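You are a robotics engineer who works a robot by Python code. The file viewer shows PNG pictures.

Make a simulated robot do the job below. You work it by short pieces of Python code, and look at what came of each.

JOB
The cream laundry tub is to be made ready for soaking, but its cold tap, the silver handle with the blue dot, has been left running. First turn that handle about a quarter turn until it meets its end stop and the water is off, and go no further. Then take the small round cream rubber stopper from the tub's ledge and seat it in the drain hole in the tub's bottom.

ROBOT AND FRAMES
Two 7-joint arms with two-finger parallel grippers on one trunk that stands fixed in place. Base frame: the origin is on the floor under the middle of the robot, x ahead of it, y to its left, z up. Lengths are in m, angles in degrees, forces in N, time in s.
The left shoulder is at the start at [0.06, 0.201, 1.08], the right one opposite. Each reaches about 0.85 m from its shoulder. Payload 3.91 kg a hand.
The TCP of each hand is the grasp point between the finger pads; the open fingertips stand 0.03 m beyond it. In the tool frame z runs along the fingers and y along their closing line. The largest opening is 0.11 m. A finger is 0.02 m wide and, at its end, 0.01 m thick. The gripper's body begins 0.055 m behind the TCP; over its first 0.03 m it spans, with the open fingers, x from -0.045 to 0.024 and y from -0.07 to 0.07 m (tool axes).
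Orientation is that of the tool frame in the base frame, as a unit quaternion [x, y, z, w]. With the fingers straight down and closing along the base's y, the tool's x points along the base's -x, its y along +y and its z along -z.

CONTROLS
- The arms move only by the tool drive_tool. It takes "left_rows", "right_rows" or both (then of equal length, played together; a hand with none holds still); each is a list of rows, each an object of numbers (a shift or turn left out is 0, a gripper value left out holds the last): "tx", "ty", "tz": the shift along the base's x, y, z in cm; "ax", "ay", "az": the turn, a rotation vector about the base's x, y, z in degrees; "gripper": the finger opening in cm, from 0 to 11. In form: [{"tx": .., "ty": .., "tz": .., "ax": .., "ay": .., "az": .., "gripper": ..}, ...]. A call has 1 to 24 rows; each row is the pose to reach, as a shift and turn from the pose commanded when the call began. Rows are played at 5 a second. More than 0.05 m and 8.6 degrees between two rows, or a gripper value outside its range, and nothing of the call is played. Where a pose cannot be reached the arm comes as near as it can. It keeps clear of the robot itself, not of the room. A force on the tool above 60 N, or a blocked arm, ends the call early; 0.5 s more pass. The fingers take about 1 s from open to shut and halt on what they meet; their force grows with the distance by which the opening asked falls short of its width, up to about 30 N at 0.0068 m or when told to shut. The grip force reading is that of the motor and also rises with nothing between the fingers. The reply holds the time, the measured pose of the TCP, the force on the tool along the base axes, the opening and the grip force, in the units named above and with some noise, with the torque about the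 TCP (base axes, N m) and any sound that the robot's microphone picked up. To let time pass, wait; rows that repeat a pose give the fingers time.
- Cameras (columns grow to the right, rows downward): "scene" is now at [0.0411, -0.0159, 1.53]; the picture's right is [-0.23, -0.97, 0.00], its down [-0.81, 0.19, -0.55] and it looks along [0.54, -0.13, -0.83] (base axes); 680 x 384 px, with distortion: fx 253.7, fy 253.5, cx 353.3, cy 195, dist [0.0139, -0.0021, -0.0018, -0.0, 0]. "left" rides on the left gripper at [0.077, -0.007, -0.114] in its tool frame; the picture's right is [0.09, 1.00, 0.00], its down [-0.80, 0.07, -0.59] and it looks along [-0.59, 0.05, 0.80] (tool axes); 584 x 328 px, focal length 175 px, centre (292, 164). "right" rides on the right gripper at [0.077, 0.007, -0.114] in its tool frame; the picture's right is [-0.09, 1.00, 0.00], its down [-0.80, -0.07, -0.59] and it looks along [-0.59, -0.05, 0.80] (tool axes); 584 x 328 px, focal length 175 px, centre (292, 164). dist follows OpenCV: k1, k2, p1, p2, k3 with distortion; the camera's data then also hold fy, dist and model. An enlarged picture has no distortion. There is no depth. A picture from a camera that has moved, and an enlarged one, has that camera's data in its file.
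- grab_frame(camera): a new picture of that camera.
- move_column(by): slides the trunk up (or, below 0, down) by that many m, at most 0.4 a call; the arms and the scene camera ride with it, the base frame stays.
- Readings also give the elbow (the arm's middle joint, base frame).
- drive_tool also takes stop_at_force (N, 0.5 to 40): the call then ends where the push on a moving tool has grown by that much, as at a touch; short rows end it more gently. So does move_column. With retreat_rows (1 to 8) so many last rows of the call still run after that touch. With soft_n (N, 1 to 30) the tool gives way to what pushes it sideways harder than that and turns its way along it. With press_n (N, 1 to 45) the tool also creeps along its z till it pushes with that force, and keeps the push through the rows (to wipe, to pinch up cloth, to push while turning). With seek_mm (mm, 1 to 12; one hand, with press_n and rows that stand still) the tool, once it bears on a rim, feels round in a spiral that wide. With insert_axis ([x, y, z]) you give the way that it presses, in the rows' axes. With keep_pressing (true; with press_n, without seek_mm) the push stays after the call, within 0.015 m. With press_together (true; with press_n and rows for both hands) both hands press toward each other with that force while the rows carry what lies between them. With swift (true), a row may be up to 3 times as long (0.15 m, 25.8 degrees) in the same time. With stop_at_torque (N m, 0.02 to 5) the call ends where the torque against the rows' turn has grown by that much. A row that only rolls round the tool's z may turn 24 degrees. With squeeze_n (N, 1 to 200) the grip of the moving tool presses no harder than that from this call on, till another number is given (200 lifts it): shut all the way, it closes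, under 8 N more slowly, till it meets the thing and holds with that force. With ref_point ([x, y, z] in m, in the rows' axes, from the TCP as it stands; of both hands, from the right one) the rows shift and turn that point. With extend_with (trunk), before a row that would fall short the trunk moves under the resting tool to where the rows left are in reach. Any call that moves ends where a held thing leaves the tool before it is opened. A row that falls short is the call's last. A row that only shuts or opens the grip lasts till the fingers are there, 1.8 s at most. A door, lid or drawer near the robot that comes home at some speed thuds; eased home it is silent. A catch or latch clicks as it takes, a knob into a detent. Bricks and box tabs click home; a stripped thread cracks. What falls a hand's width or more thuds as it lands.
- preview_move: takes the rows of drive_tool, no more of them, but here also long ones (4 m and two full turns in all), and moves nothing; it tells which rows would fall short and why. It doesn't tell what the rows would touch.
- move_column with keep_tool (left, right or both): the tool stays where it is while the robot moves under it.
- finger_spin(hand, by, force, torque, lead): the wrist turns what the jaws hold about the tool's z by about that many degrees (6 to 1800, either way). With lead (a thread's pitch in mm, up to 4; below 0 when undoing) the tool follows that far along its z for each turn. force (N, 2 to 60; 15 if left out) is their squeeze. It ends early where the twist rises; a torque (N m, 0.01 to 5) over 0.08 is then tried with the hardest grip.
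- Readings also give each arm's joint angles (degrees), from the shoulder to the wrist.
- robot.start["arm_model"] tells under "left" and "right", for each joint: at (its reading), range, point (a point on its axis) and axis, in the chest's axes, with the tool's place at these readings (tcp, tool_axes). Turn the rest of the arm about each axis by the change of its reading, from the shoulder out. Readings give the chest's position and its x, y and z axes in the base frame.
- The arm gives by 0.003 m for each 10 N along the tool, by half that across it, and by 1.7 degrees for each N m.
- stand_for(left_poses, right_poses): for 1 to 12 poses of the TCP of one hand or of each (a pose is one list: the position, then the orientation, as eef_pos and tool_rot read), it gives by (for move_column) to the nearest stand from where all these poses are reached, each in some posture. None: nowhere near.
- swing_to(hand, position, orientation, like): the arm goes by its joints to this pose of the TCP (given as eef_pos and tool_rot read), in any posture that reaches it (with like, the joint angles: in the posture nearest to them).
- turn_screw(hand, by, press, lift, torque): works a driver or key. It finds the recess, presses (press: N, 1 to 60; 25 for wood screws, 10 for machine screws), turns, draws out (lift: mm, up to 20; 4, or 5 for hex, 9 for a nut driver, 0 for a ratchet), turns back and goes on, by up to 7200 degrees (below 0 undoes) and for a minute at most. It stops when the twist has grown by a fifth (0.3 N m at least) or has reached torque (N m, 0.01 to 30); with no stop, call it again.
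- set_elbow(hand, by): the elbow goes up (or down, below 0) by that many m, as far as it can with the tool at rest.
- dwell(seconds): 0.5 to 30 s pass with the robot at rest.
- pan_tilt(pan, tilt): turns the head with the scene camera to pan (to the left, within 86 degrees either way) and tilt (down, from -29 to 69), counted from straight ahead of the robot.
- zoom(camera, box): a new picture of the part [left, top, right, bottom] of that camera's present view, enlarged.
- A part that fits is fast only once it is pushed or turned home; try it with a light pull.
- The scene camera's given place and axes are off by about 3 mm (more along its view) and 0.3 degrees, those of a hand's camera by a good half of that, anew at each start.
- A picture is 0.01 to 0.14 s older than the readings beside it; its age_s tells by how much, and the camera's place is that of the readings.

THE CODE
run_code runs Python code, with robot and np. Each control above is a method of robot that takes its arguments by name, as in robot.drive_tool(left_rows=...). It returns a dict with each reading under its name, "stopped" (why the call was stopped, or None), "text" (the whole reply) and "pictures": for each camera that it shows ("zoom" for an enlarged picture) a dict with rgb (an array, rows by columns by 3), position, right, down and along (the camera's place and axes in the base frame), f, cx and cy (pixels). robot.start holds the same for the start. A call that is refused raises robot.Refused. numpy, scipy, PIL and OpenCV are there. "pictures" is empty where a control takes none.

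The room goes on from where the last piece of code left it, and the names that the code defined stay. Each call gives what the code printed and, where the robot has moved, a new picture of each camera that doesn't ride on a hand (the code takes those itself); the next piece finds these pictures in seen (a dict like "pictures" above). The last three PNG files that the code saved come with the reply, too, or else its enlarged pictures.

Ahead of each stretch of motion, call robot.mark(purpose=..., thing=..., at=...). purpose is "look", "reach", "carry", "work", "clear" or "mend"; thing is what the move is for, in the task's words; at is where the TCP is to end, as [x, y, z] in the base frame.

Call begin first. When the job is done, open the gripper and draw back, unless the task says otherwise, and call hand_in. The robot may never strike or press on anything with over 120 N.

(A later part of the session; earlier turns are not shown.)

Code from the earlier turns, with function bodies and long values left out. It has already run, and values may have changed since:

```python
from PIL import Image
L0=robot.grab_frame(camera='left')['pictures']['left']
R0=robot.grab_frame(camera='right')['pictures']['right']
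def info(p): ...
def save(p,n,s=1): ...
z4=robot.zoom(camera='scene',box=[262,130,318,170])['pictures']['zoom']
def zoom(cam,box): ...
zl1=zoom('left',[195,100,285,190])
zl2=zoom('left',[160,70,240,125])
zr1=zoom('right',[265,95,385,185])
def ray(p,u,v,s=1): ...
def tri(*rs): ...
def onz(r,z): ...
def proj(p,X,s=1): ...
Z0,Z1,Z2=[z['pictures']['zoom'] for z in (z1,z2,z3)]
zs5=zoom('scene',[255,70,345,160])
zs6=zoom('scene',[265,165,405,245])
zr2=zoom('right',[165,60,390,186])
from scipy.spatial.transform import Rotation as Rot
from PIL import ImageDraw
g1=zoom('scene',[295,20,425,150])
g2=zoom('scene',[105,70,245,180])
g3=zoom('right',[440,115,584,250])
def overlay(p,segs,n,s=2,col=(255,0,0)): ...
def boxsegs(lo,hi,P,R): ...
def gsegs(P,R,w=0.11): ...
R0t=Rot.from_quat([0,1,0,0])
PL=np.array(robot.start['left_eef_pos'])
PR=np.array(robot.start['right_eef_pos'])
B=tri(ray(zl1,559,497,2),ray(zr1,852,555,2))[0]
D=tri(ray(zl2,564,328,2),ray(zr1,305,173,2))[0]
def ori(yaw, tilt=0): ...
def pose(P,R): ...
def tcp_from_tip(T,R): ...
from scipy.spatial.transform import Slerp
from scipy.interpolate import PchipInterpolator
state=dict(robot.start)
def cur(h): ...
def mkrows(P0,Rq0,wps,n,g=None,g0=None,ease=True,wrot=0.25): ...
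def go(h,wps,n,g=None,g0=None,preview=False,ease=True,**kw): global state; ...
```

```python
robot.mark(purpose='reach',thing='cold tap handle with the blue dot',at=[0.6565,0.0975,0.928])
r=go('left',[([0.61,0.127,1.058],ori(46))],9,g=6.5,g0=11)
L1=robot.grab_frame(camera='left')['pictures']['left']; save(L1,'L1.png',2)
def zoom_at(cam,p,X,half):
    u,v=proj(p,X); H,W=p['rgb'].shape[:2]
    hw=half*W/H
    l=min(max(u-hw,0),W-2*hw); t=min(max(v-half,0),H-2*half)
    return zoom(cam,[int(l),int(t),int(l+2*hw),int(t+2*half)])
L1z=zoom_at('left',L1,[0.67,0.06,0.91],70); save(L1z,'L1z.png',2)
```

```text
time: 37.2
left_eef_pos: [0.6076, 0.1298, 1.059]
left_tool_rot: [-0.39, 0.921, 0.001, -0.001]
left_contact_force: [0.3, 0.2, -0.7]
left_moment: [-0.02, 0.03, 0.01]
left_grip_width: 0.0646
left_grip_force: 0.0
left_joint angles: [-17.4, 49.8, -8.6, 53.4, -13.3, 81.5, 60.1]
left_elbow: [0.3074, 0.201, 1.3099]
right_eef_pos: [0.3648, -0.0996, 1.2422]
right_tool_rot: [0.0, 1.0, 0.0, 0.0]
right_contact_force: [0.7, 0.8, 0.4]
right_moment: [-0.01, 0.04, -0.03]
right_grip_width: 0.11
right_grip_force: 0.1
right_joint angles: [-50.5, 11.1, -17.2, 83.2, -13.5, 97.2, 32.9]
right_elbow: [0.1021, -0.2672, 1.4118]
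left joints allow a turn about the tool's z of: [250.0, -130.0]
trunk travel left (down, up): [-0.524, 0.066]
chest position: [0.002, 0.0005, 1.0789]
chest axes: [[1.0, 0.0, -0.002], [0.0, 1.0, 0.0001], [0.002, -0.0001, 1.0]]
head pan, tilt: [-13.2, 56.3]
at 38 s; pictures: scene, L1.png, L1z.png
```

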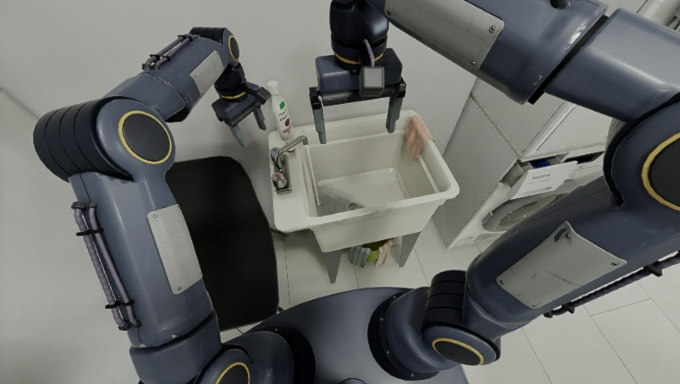

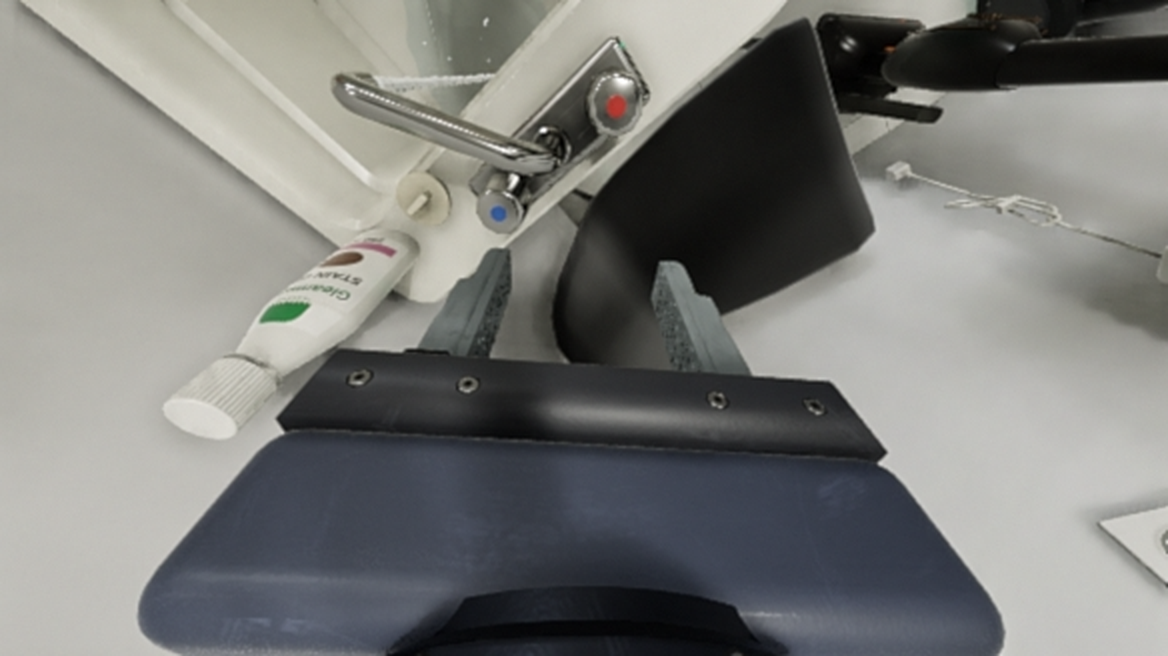

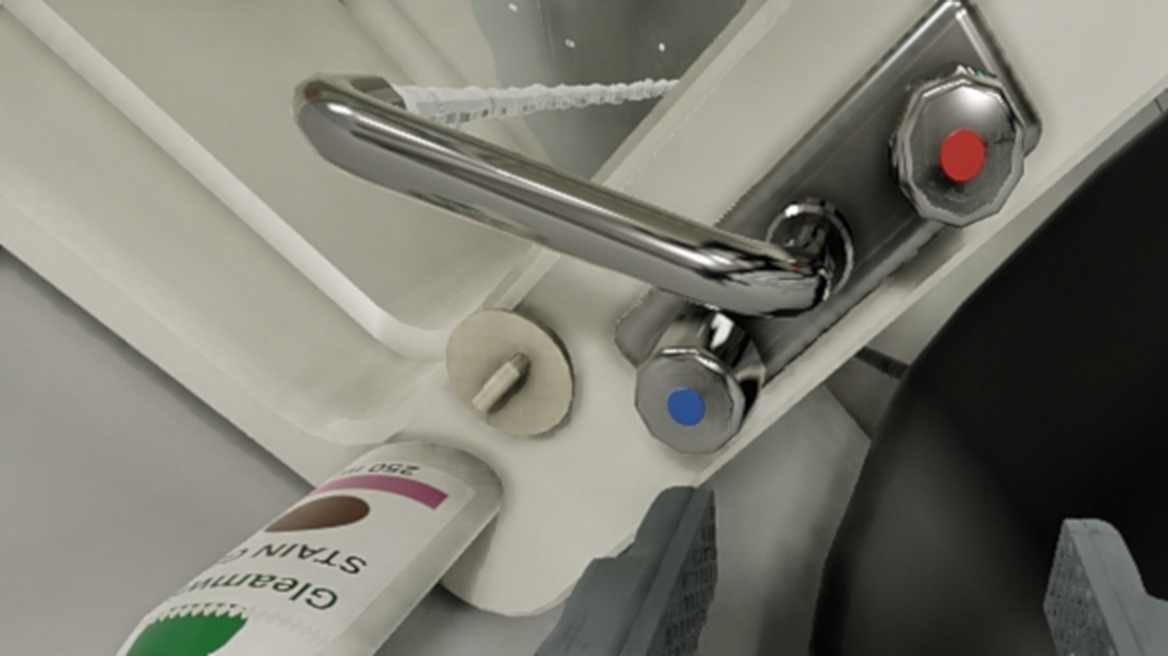

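```python
L1s=zoom_at('left',L1,[0.69,0.075,0.89],28); save(L1s,'L1s.png',2)
print('blue',tri(ray(zl1,559,497,2),ray(zr1,852,555,2),ray(L1z,686,407,2)))
print('red',tri(ray(zl1,525,212,2),ray(L1z,962,154,2)))
print('stopper',tri(ray(zl1,501,529,2),ray(L1z,510,372,2)))
print('collar',tri(ray(zl1,548,318,2),ray(L1z,810,247,2)))
# scene correction
from scipy.optimize import least_squares
B=tri(ray(zl1,559,497,2),ray(zr1,852,555,2),ray(L1z,686,407,2))[0]
RD=tri(ray(zl1,525,212,2),ray(L1z,962,154,2))[0]
def corr(p,x):
    q=dict(p);Rr=Rot.from_rotvec(x[:3])
    for k in('right','down','along'): q[k]=Rr.apply(p[k])
    q['position']=p['position']+x[3:6]; return q
obs=[(z4,B,(389,385),2),(Z1,RD,(264,237),1),(zs6,D,(848,404),2)]
def res(x):
    o=[]
    for p,X,uv,s in obs: o+=list((proj(corr(p,x),X,s)-uv)/s/p['f']/0.0015)
    return o+list(x[:3]/0.005)+list(x[3:]/0.003)
xs=least_squares(res,np.zeros(6)).x; print(xs,np.round(res(xs),1))
z4c=corr(z4,xs);zs5c=corr(zs5,xs)
print('stopper',tri(ray(zl1,501,529,2),ray(L1z,510,372,2),ray(z4c,679,304,2)))
print('cap',tri(ray(L1,201,417,2),ray(zs5c,446,114,2)))
print('spout tip bend',tri(ray(L1z,335,118,2),ray(z4c,940,150,2)))
print('spout mouth',tri(ray(L1z,380,103,2),ray(z4c,985,258,2),ray(zr1,620,582,2)))
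print('spout bend1',tri(ray(L1z,740,272,2),ray(z4c,510,402,2)))
print('riser top',tri(ray(L1z,800,278,2),ray(z4c,435,560,2)))
```

```text
blue (array([0.66  , 0.0966, 0.9149]), [0.0014, 0.0023, 0.0027])
red (array([0.5547, 0.0954, 0.9086]), [0.0001, 0.0001])
stopper (array([0.7298, 0.0496, 0.8502]), [0.0004, 0.0004])
collar (array([0.6073, 0.0888, 0.8804]), [0.0007, 0.0007])
[ 0.00042821  0.00479349 -0.00024142 -0.00157796 -0.00316943 -0.00452641] [-0.3 -0.6  1.8  1.2 -1.5 -0.3  0.1  1.  -0.  -0.5 -1.1 -1.5]
stopper (array([0.7256, 0.0516, 0.8569]), [0.0014, 0.0017, 0.0015])
cap (array([0.7867, 0.0565, 1.0634]), [0.0006, 0.0006])
spout tip bend (array([ 0.6623, -0.0033,  0.9453]), [0.0015, 0.0015])
spout mouth (array([ 0.6612, -0.0056,  0.9208]), [0.0018, 0.0011, 0.0014])
spout bend1 (array([0.6128, 0.0737, 0.9521]), [0.0028, 0.0028])
riser top (array([0.6066, 0.0891, 0.9266]), [0.0002, 0.0002])
at 42 s; pictures: L1s.png
```

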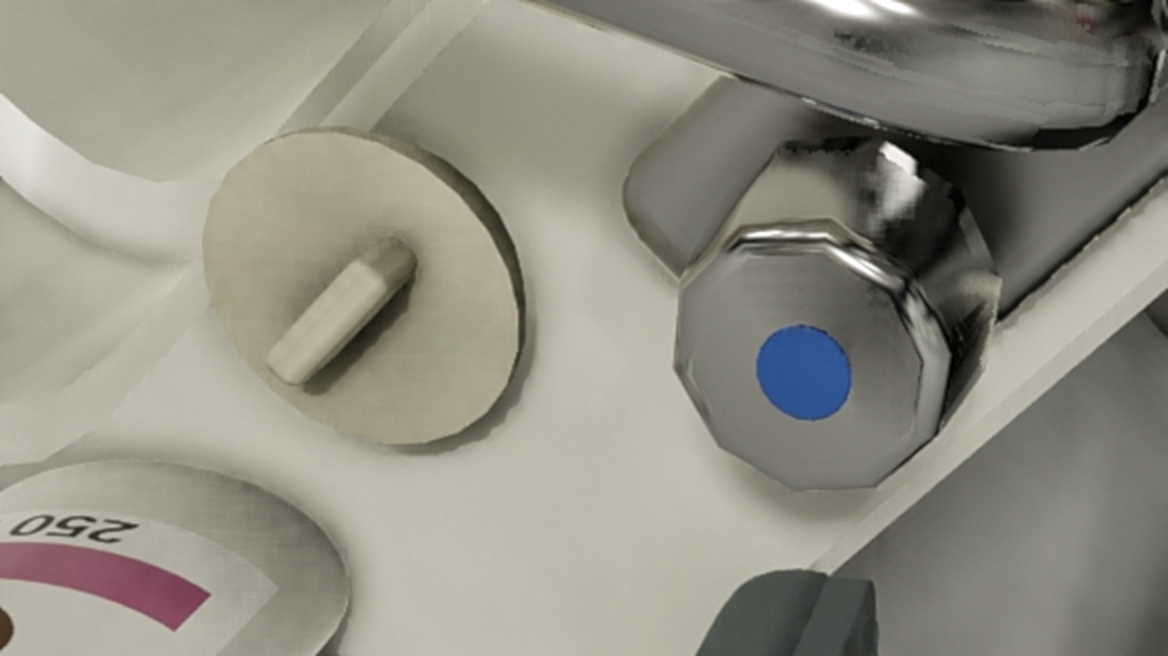

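```python
def camcorr(p,x):
    M=np.array([p['right'],p['down'],p['along']]).T
    M2=M@Rot.from_rotvec(x[:3]).as_matrix()
    q={k:v for k,v in p.items()}; q['right'],q['down'],q['along']=M2.T; q['position']=p['position']+M@x[3:6]; return q
OBS=[('blue','s',z4,(389,385)),('blue','l',zl1,(559,497)),('blue','r',zr1,(852,555)),('blue','l',L1s,(804,372)),
('red','s',zs6,(125,100)),('red','l',zl1,(525,212)),('red','l',L1z,(962,154)),
('drain','s',zs6,(848,404)),('drain','l',zl2,(564,328)),('drain','r',zr1,(305,173)),
('stop','s',z4,(679,304)),('stop','l',zl1,(501,529)),('stop','l',L1s,(361,289)),
('cap','s',zs5,(446,114)),('cap','l',L1,(201,417))]
P1,Rq1=cur('left')
# finger tip corners: cam, pic, TCP, R, width, sx, sy, uv
FO=[('l',zl1,PL,R0t,.11,1,-1,(503,164)),('l',L0,PL,R0t,.11,1,1,(708,266)),('l',L0,PL,R0t,.11,-1,1,(697,302)),
('l',L1z,P1,Rq1,.0646,1,-1,(712,489)),('l',L1z,P1,Rq1,.0646,1,1,(1064,520)),('l',L1z,P1,Rq1,.0646,-1,1,(1044,608)),
('r',zr1,PR,R0t,.11,1,1,(821,203)),('r',zr1,PR,R0t,.11,-1,1,(802,341)),('r',zr2,PR,R0t,.11,1,-1,(354,379)),('r',zr2,PR,R0t,.11,-1,-1,(382,470)),
('s',g1,PR,R0t,.11,1,1,(478,731)),('s',g1,PR,R0t,.11,1,-1,(851,668)),('s',g2,PL,R0t,.11,1,1,(626,696)),('s',g2,PL,R0t,.11,1,-1,(1022,630)),
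('r',g3,PL,R0t,.11,-1,1,(935,163)),('r',g3,PL,R0t,.11,1,1,(977,113))]
init=dict(blue=[.66,.097,.915],red=[.555,.097,.915],drain=[.614,-.149,.53],stop=[.725,.052,.86],cap=[.787,.056,1.06])
def BA():
    global CX,PT
    names=list(init)
    ci={'s':0,'l':6,'r':12}
    def res(x):
        o=[]
        pts={n:x[20+3*i:23+3*i] for i,n in enumerate(names)}
        for n,c,p,uv in OBS:
            q=camcorr(p,x[ci[c]:ci[c]+6]); dist=np.linalg.norm(np.array(init[n])-p['position'])
            o+=list((proj(q,pts[n],2)-uv)/2/p['f']/np.hypot(np.hypot(0.001,0.5/p['f']),0.0004/dist))
        for c,p,P,R,w,sx,sy,uv in FO:
            X=P+R.apply([sx*x[18],sy*w/2,x[19]]);q=camcorr(p,x[ci[c]:ci[c]+6]); dist=np.linalg.norm(X-p['position'])
            o+=list((proj(q,X,2)-uv)/2/p['f']/np.hypot(0.5/p['f'],0.0008/dist))
        for c,k in (('s',1),('l',.6),('r',.6)):
            o+=list(x[ci[c]:ci[c]+3]/(0.0052*k))+list(x[ci[c]+3:ci[c]+6]/(np.array([.003,.003,.005])*k))
        o+=[(x[18]-.009)/.001,(x[19]-.03)/.001,(pts['red'][2]-pts['blue'][2])/.001]
        return o
    x0=np.r_[np.zeros(18),.009,.03,np.concatenate([init[n] for n in names])]
    s=least_squares(res,x0,x_scale=0.003); x=s.x
    sd=np.sqrt(np.diag(np.linalg.inv(s.jac.T@s.jac)))
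    CX={c:x[i:i+6] for c,i in ci.items()}; PT={n:x[20+3*i:23+3*i] for i,n in enumerate(names)}
    for c in CX: print(c,(CX[c][:3]*57.3).round(2),(CX[c][3:]*1000).round(1))
    print('tip',x[18:20].round(4),'rms',np.sqrt(np.mean(s.fun**2)).round(2),'max',np.abs(s.fun).max().round(1),np.abs(s.fun).argmax())
    for i,n in enumerate(names): print(n,PT[n].round(4),(sd[20+3*i:23+3*i]*1000).round(1))
BA()
C=lambda p,c: camcorr(p,CX[c])
print('spout tip bend',tri(ray(C(L1z,'l'),335,118,2),ray(C(z4,'s'),940,150,2)))
print('spout bend1',tri(ray(C(L1z,'l'),740,272,2),ray(C(z4,'s'),500,410,2)))
print('riser top',tri(ray(C(L1z,'l'),800,278,2),ray(C(z4,'s'),435,560,2)))
zt=PT['blue'][2]-0.004
for uv in [(675,365),(715,447),(785,488),(875,488),(938,435),(952,360),(915,275),(835,222),(740,228),(682,290)]:
    X=onz(ray(C(L1s,'l'),*uv,2),zt)-PT['blue']; print(np.hypot(*X[:2]).round(4),np.degrees(np.arctan2(X[1],X[0])).round(0))
```

```text
s [-0.38  0.14 -0.04] [-0.1  1.1  2.9]
l [-0.04  0.16 -0.07] [0.9 1.8 4. ]
r [-0.04 -0.03 -0.15] [-0.6  1.2  2. ]
tip [0.0093 0.0298] rms 0.51 max 1.5 56
blue [0.6638 0.0991 0.9113] [0.7 0.5 1.5]
red [0.5564 0.099  0.9112] [0.6 0.5 1.5]
drain [ 0.623  -0.1526  0.5157] [2.  1.5 4.9]
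stop [0.7286 0.0549 0.8548] [1.4 0.7 2.5]
cap [0.8035 0.06   1.0534] [7.3 0.7 4. ]
spout tip bend (array([ 6.649e-01, -3.000e-04,  9.428e-01]), [0.0002, 0.0002])
spout bend1 (array([0.6142, 0.0777, 0.9505]), [0.0028, 0.0028])
riser top (array([0.6079, 0.0921, 0.9264]), [0.0007, 0.0007])
0.0174 -37.0
0.0181 0.0
0.0179 33.0
0.0181 71.0
0.0183 108.0
0.0182 141.0
0.0181 177.0
0.0179 -147.0
0.0175 -108.0
0.0172 -70.0
at 42 s; pictures: none, as the robot has not moved
```

```python
robot.mark(purpose='reach',thing='cold tap handle with the blue dot',at=[0.6638,0.0991,0.921])
r=go('left',[([0.656,0.103,1.02],ori(68)),([0.6638,0.0991,0.985],ori(71))],6,g=4.7,g0=6.5)
L2=robot.grab_frame(camera='left')['pictures']['left']; save(L2,'L2.png',2)
L2z=zoom_at('left',L2,[0.68,0.085,0.91],48); save(L2z,'L2z.png',2)
S2=zoom('scene',[245,85,335,185]); save(S2,'S2.png',2)
```

```text
time: 43.9
left_eef_pos: [0.6653, 0.098, 0.9855]
left_tool_rot: [-0.583, 0.813, 0.0, 0.001]
left_contact_force: [0.0, 0.4, 0.4]
left_moment: [-0.04, 0.0, 0.04]
left_grip_width: 0.0486
left_grip_force: 0.1
left_joint angles: [-16.1, 67.6, -12.2, 34.0, -8.6, 82.7, 83.6]
left_elbow: [0.3614, 0.1637, 1.2286]
right_eef_pos: [0.3648, -0.0997, 1.2422]
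right_tool_rot: [0.0, 1.0, 0.0, 0.0]
right_contact_force: [0.1, -0.2, -0.6]
right_moment: [0.0, 0.01, 0.02]
right_grip_width: 0.11
right_grip_force: 0.0
right_joint angles: [-50.5, 11.1, -17.2, 83.2, -13.5, 97.2, 32.9]
right_elbow: [0.1018, -0.268, 1.4087]
left joints allow a turn about the tool's z of: [260.0, -90.0]
trunk travel left (down, up): [-0.524, 0.066]
chest position: [0.0026, -0.0012, 1.0803]
chest axes: [[1.0, 0.0, -0.0022], [0.0, 1.0, 0.0002], [0.0022, -0.0002, 1.0]]
head pan, tilt: [-13.2, 56.3]
at 45 s; pictures: scene, L2.png, L2z.png, S2.png
```

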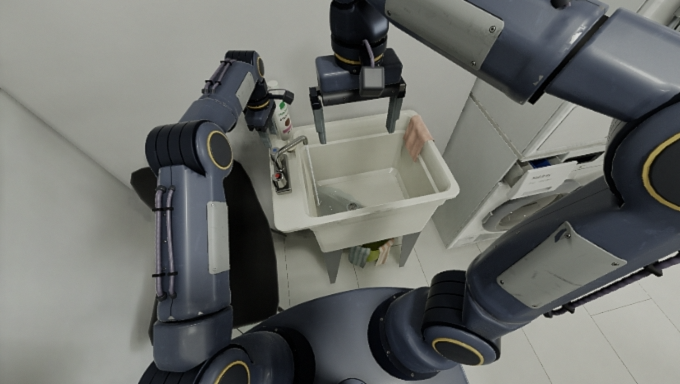

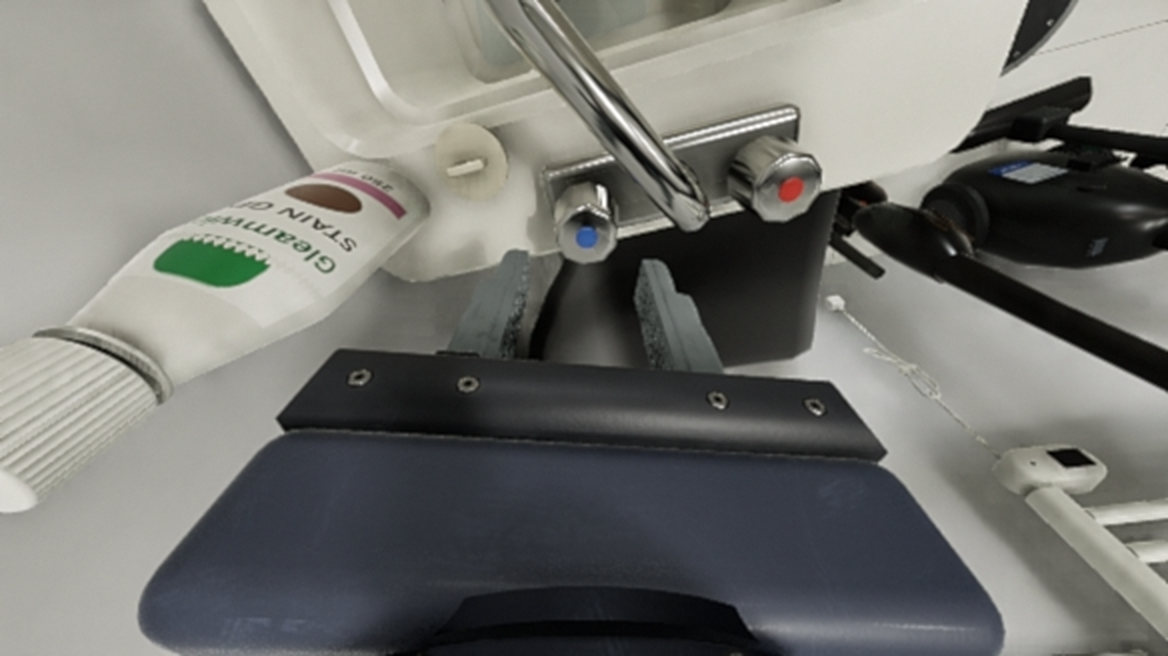

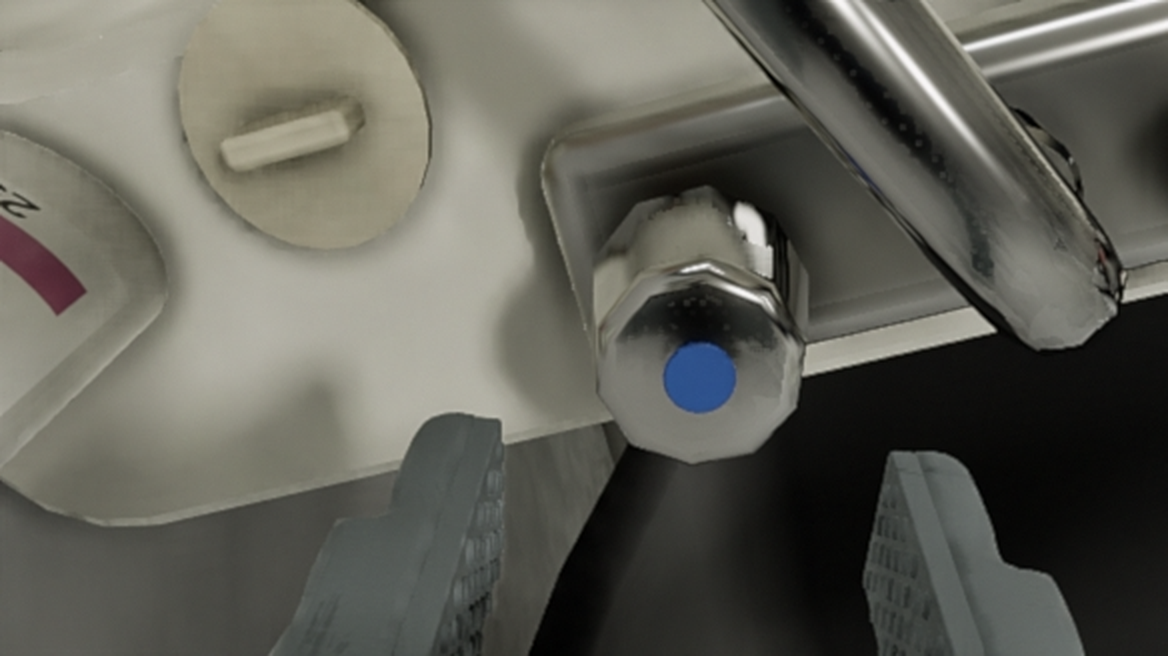

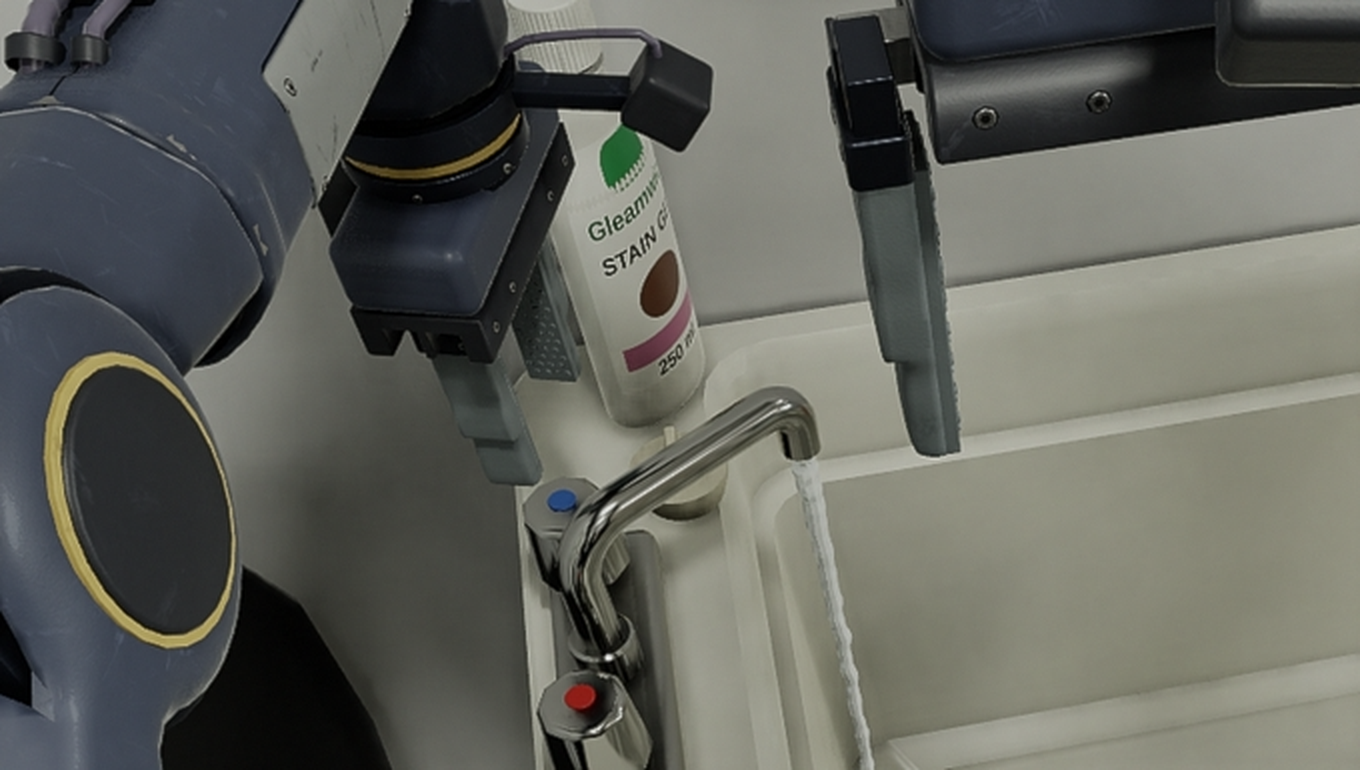

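```python
gf=robot.grab_frame(camera='left'); print(gf.keys()); 
def M(p): return np.array([p['right'],p['down'],p['along']]).T
MOUNT={'left':(R0t.inv().apply(L0['position']-PL),R0t.inv()*Rot.from_matrix(M(L0))),'right':(R0t.inv().apply(R0['position']-PR),R0t.inv()*Rot.from_matrix(M(R0)))}
print(MOUNT['left'][0],MOUNT['right'][0])
def tcp_of(p,h):
    R=Rot.from_matrix(M(p))*MOUNT[h][1].inv(); return p['position']-R.apply(MOUNT[h][0]),R
for p in (L1,L1z,L1s,L2,L2z,gf['pictures']['left']): 
    a,b=tcp_of(p,'left');print(p['position'],a.round(4),b.as_quat().round(4))
L2w=zoom('left',[195,35,430,165]); save(L2w,'L2w.png',2)
```

```text
dict_keys(['stopped', 'text', 'taken', 'pictures'])
[ 0.0784 -0.0073 -0.1142] [ 0.0775  0.0049 -0.1143]
[0.5595 0.0676 1.1732] [0.6085 0.1296 1.0592] [-0.3909  0.9204  0.0023  0.    ]
[0.5596 0.0676 1.1731] [0.6086 0.1296 1.0591] [-0.3909  0.9204  0.0023  0.    ]
[0.5596 0.0676 1.1731] [0.6086 0.1296 1.0591] [-0.391   0.9204  0.0023 -0.    ]
[0.647  0.0217 1.0998] [0.6654 0.0986 0.9858] [-0.5819  0.8133  0.0012  0.001 ]
[0.6471 0.0215 1.0995] [0.6656 0.0984 0.9856] [-0.5814  0.8136  0.0012  0.0011]
[0.6464 0.0206 1.0984] [0.665  0.0977 0.9846] [-0.581   0.8139  0.0019  0.0015]
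at 49 s; pictures: L2w.png
```

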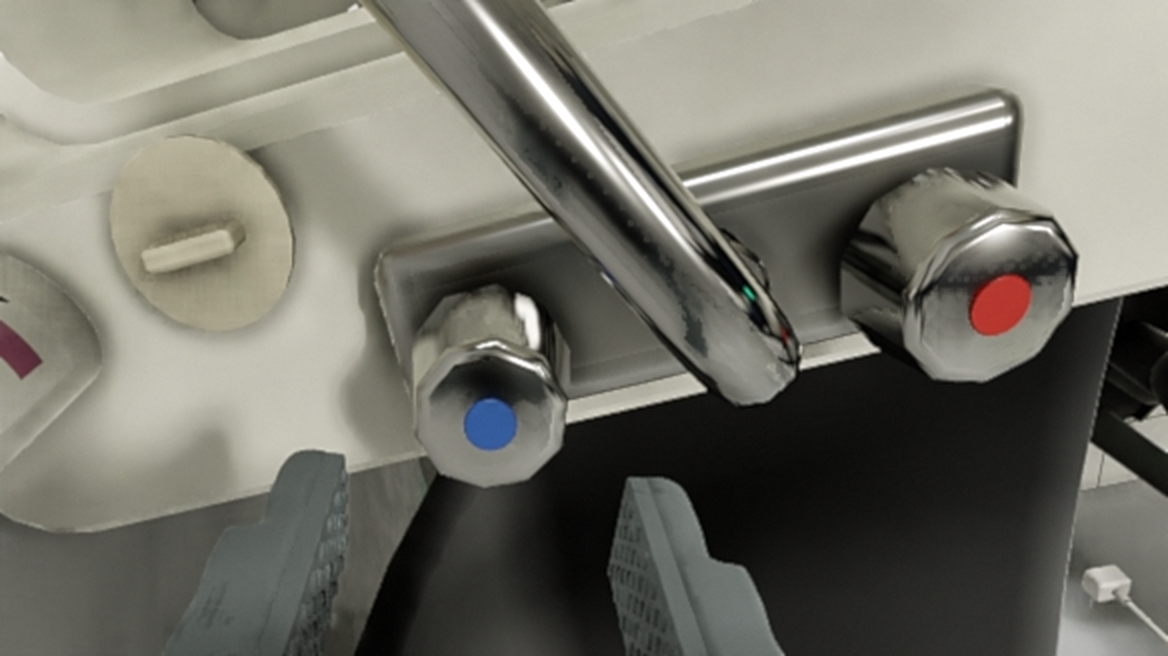

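```python
OBS+=[('blue','l',L2w,(490,424)),('red','l',L2w,(1001,305)),('stop','l',L2w,(202,235)),
 ('tabfar','l',L2w,(146,262)),('tabfar','l',L1s,(282,372)),('tabnear','l',L2w,(231,240)),('tabnear','l',L1s,(373,277)),('tabfar','s',z4,(657,205))]
init.update(tabfar=[.74,.055,.87],tabnear=[.717,.055,.87])
P2,Rq2=tcp_of(L2w,'left')
FO+=[('l',L2w,P2,Rq2,.047,1,-1,(345,456)),('l',L2w,P2,Rq2,.047,1,1,(628,478)),('l',L2w,P2,Rq2,.047,-1,1,(608,572))]
BA()
zs=PT['stop'][2]
print([np.linalg.norm(onz(ray(C(L2w,'l'),*uv,2),zs)-PT['stop']).round(4) for uv in [(111,215),(185,136),(293,250),(220,331)]])
d=PT['tabfar']-PT['tabnear'];print('tab az',np.degrees(np.arctan2(d[1],d[0])),np.linalg.norm(d))
print('tab w',onz(ray(C(L2z,'l'),280,123,2),PT['tabfar'][2]),onz(ray(C(L2z,'l'),291,157,2),PT['tabfar'][2]))
print('bottle base',[onz(ray(C(L2,'l'),*uv,2),zs-0.015) for uv in [(430,205),(415,180),(370,160),(405,238)]])
```

```text
s [-0.42  0.18 -0.01] [-0.3  0.9  2.6]
l [0.03 0.12 0.02] [0.5 1.9 4.5]
r [ 0.02 -0.05 -0.13] [-0.6  1.4  1.8]
tip [0.0094 0.0298] rms 0.68 max 2.2 80
blue [0.6633 0.0986 0.9114] [0.5 0.4 1.3]
red [0.556  0.0988 0.9116] [0.5 0.5 1.2]
drain [ 0.6216 -0.1526  0.5161] [1.8 1.4 4.6]
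stop [0.7279 0.0544 0.8548] [0.8 0.5 1.9]
cap [0.8031 0.0596 1.0531] [6.9 0.7 3.8]
tabfar [0.7386 0.0549 0.8707] [1.  0.5 2.3]
tabnear [0.7159 0.0551 0.8726] [1.  0.5 2.6]
[np.float64(0.0222), np.float64(0.0221), np.float64(0.0232), np.float64(0.0238)]
tab az -0.5035478183309613 0.02271314246139799
tab w [0.7278 0.0527 0.8707] [0.7284 0.0583 0.8707]
bottle base [array([0.7748, 0.0759, 0.8398]), array([0.7765, 0.0578, 0.8398]), array([0.7993, 0.039 , 0.8398]), array([0.8058, 0.094 , 0.8398])]
at 49 s; pictures: none, as the robot has not moved
```

```python
def settle(h):
    p=robot.grab_frame(camera=h)['pictures'][h]; P,R=tcp_of(p,h)
    state[h+'_eef_pos']=list(P); state[h+'_tool_rot']=list(R.as_quat()); return p
def brief(r,h): print(r['stopped'],{k:v for k,v in r.items() if k.startswith(h) or k in('time','sound')})
settle('left'); print(cur('left')[0])
robot.mark(purpose='reach',thing='cold tap handle with the blue dot',at=[0.6633,0.0986,0.919])
r=go('left',[([0.6633,0.0986,0.919],ori(71))],5,ease=False,stop_at_force=6)
L3=settle('left'); print(cur('left')[0]); L3z=zoom_at('left',L3,PT['blue'],60); save(L3z,'L3z.png',2)
S3=zoom('scene',[255,110,325,190]); save(S3,'S3.png',2)
```

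```text
[0.66499419 0.0975564  0.98446654]
time: 56.4
left_eef_pos: [0.6619, 0.0971, 0.917]
left_tool_rot: [-0.581, 0.814, 0.0, 0.001]
left_contact_force: [0.4, 0.2, -1.1]
left_moment: [0.01, 0.02, -0.03]
left_grip_width: 0.0486
left_grip_force: 0.0
left_joint angles: [-14.7, 70.6, -12.4, 40.4, -8.5, 73.1, 84.0]
left_elbow: [0.3688, 0.1638, 1.2124]
right_eef_pos: [0.3649, -0.0998, 1.2422]
right_tool_rot: [0.0, 1.0, 0.0, 0.0]
right_contact_force: [-0.5, 0.5, -0.2]
right_moment: [-0.01, -0.02, 0.01]
right_grip_width: 0.11
right_grip_force: 0.1
right_joint angles: [-50.5, 11.1, -17.2, 83.2, -13.5, 97.2, 32.9]
right_elbow: [0.1018, -0.268, 1.4087]
left joints allow a turn about the tool's z of: [270.0, -100.0]
trunk travel left (down, up): [-0.524, 0.066]
chest position: [0.0027, -0.0012, 1.0803]
chest axes: [[1.0, 0.0, -0.0023], [0.0, 1.0, 0.0002], [0.0023, -0.0002, 1.0]]
head pan, tilt: [-13.2, 56.3]
[0.66075702 0.09884999 0.91738852]
at 57 s; pictures: scene, L3z.png, S3.png
```

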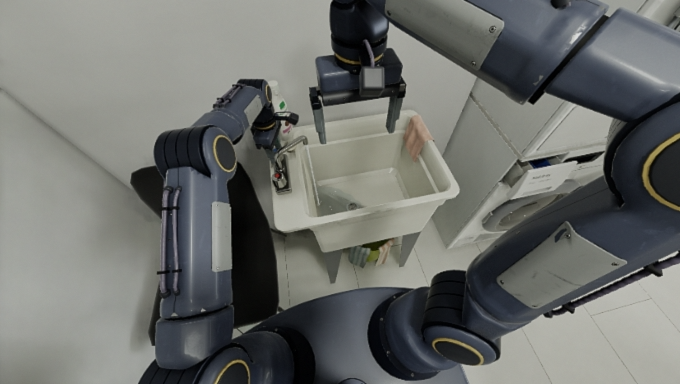

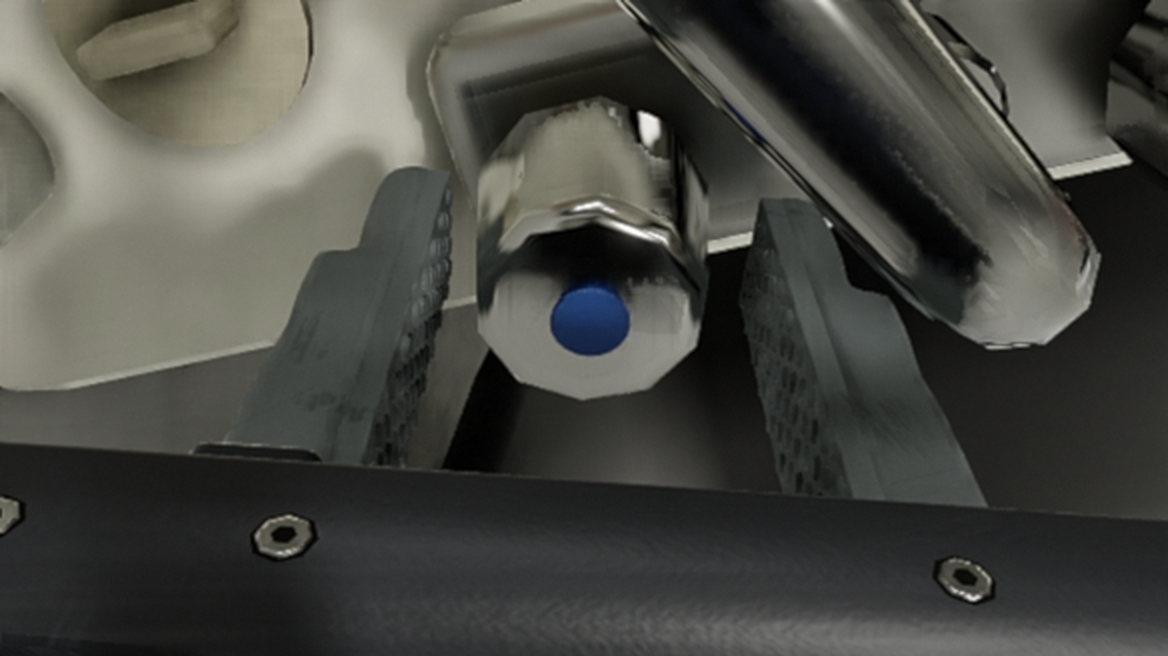

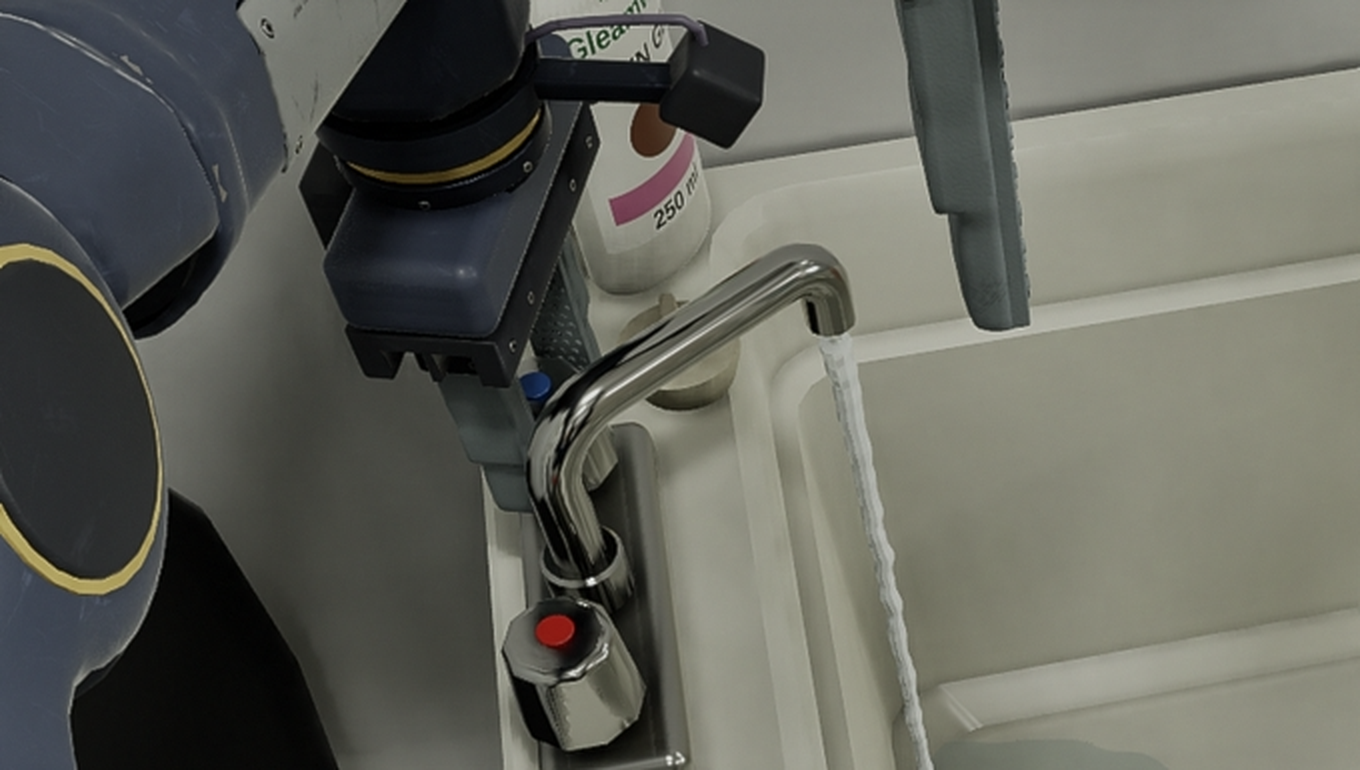

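```python
P3,Rq3=tcp_of(L3z,'left')
Bz=onz(ray(C(L3z,'l'),590,322,2),0.9114); print(P3,Bz,Bz-P3)
d=(Bz-P3)[:2]*100
robot.mark(purpose='work',thing='cold tap handle with the blue dot',at=[0.6633,0.0986,0.917])
if np.linalg.norm(d)<0.45:
    r=robot.drive_tool(left_rows=[dict(tx=float(d[0]),ty=float(d[1]),gripper=4.2),dict(tx=float(d[0]),ty=float(d[1]),gripper=2.5)],squeeze_n=22); state.update(r); print(r['text'])
L4=settle('left'); print(cur('left')[0]); L4z=zoom_at('left',L4,PT['blue'],60); save(L4z,'L4z.png',2)
```

```text
[0.66076727 0.09884432 0.91738636] [0.6623 0.0993 0.9114] [ 0.00153273  0.00045568 -0.00598636]
time: 58.9
left_eef_pos: [0.6637, 0.0981, 0.9167]
left_tool_rot: [-0.581, 0.814, 0.0, 0.0]
left_contact_force: [-0.7, 0.4, -0.9]
left_moment: [-0.03, -0.08, 0.0]
left_grip_width: 0.0391
left_grip_force: 17.7
left_joint angles: [-14.5, 70.9, -12.3, 39.5, -8.4, 73.6, 83.8]
left_elbow: [0.3675, 0.1655, 1.2107]
right_eef_pos: [0.3648, -0.0997, 1.2422]
right_tool_rot: [0.0, 1.0, 0.0, 0.0]
right_contact_force: [0.8, -0.1, 0.3]
right_moment: [0.04, 0.03, 0.02]
right_grip_width: 0.11
right_grip_force: 0.1
right_joint angles: [-50.5, 11.1, -17.2, 83.2, -13.5, 97.2, 32.9]
right_elbow: [0.1018, -0.268, 1.4087]
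left joints allow a turn about the tool's z of: [270.0, -100.0]
trunk travel left (down, up): [-0.524, 0.066]
chest position: [0.0025, -0.0012, 1.0803]
chest axes: [[1.0, 0.0001, -0.0021], [-0.0001, 1.0, 0.0002], [0.0021, -0.0002, 1.0]]
head pan, tilt: [-13.2, 56.3]
[0.66346476 0.09976915 0.91715159]
at 59 s; pictures: scene, L4z.png
```

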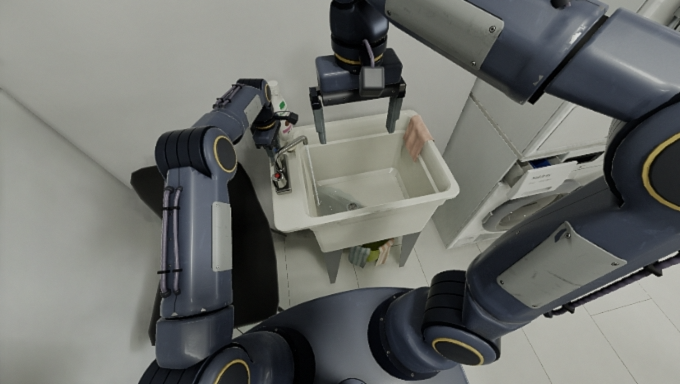

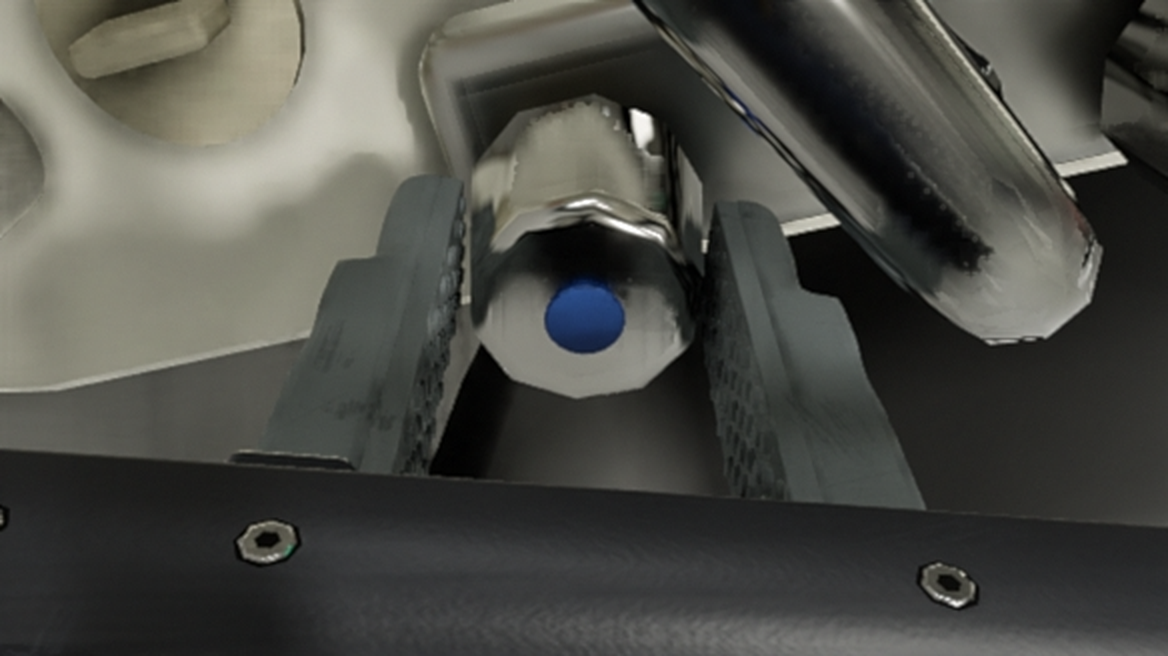

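```python
robot.mark(purpose='work',thing='cold tap handle with the blue dot',at=[0.6637,0.0981,0.9167])
r=robot.drive_tool(left_rows=[dict(az=-a) for a in (4,10,16,22,28,34,40,46,52)],stop_at_torque=0.45); state.update(r); print(r['text'])
L5=settle('left'); L5z=zoom_at('left',L5,PT['blue'],60); save(L5z,'L5z.png',2)
S5=zoom('scene',[255,110,345,220]); save(S5,'S5.png',2)
```

```text
time: 61.6
left_eef_pos: [0.6638, 0.0982, 0.9169]
left_tool_rot: [-0.166, 0.986, -0.001, -0.003]
left_contact_force: [-1.5, 2.0, -0.3]
left_moment: [-0.03, 0.0, 0.03]
left_grip_width: 0.0391
left_grip_force: 18.5
left_joint angles: [-12.0, 70.7, -4.7, 39.1, -15.7, 74.5, 34.3]
left_elbow: [0.3696, 0.1771, 1.2074]
right_eef_pos: [0.3657, -0.1006, 1.2401]
right_tool_rot: [0.0, 1.0, 0.0, 0.0]
right_contact_force: [0.5, 0.3, -0.2]
right_moment: [0.03, -0.01, 0.0]
right_grip_width: 0.11
right_grip_force: 0.1
right_joint angles: [-50.5, 11.1, -17.2, 83.2, -13.5, 97.2, 32.9]
right_elbow: [0.1018, -0.268, 1.4087]
left joints allow a turn about the tool's z of: [210.0, -150.0]
trunk travel left (down, up): [-0.524, 0.066]
chest position: [0.0028, -0.001, 1.0803]
chest axes: [[1.0, 0.0001, -0.0024], [-0.0001, 1.0, 0.0], [0.0024, 0.0, 1.0]]
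head pan, tilt: [-13.2, 56.3]
at 62 s; pictures: scene, L5z.png, S5.png
```

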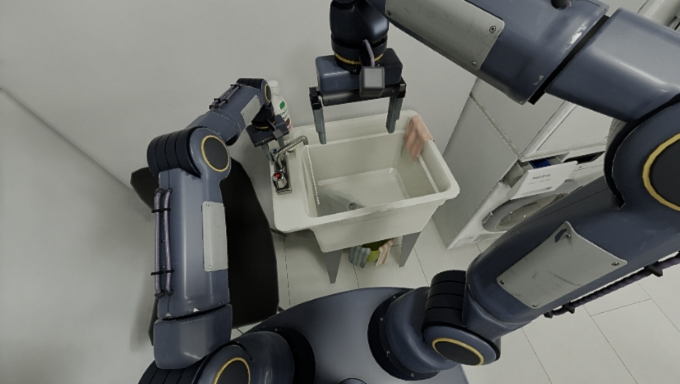

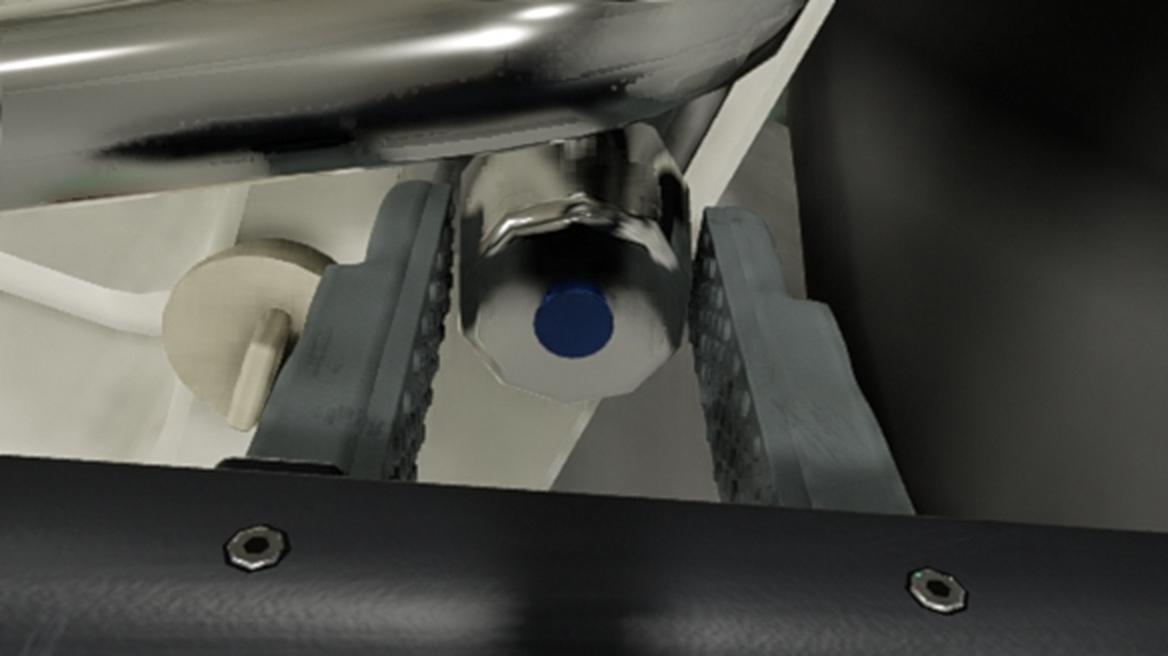

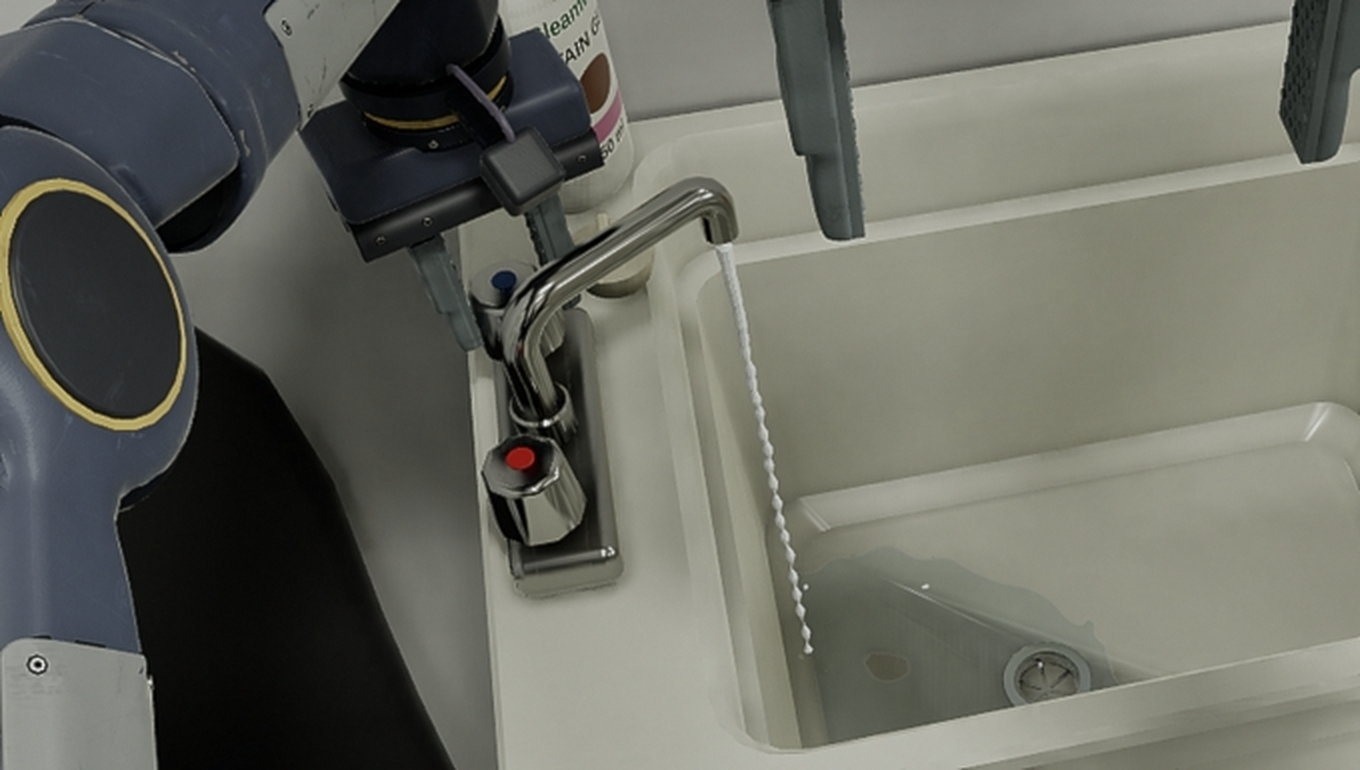

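```python
angs=[4,9,14,19,23,27,30,33,35.5,38,40.5,43,45.5,48,50.5,53,55.5,58]
r=robot.drive_tool(left_rows=[dict(az=-a) for a in angs],stop_at_torque=0.25); state.update(r); print(r['text'])
L6=settle('left'); L6z=zoom_at('left',L6,PT['blue'],60); save(L6z,'L6z.png',2)
S6=zoom('scene',[255,110,345,220]); save(S6,'S6.png',2)
print((cur('left')[1]*R0t.inv()).as_rotvec(degrees=True))
```

```text
time: 70.2
left_eef_pos: [0.6655, 0.0985, 0.9174]
left_tool_rot: [0.235, 0.972, 0.001, -0.001]
left_contact_force: [-0.1, -1.0, 1.0]
left_moment: [0.0, 0.01, -0.01]
left_grip_width: 0.039
left_grip_force: 16.5
left_joint angles: [-10.1, 71.0, 1.6, 38.3, -21.9, 75.8, -10.0]
left_elbow: [0.3726, 0.1863, 1.203]
right_eef_pos: [0.3654, -0.101, 1.2401]
right_tool_rot: [0.0, 1.0, 0.0, 0.0]
right_contact_force: [-0.4, 1.2, 0.5]
right_moment: [-0.01, -0.01, 0.01]
right_grip_width: 0.11
right_grip_force: 0.1
right_joint angles: [-50.5, 11.1, -17.2, 83.2, -13.5, 97.2, 32.9]
right_elbow: [0.1018, -0.268, 1.4087]
left joints allow a turn about the tool's z of: [170.0, -190.0]
trunk travel left (down, up): [-0.524, 0.066]
chest position: [0.0025, -0.0012, 1.0803]
chest axes: [[1.0, 0.0, -0.0022], [0.0, 1.0, 0.0002], [0.0022, -0.0002, 1.0]]
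head pan, tilt: [-13.2, 56.3]
stopped in row 15 (left hand): the torque grew by the amount asked; the commanded pose is now the measured one
[ 7.87565713e-02  3.80205249e-03 -2.70210330e+01]
at 71 s; pictures: scene, L6z.png, S6.png
```

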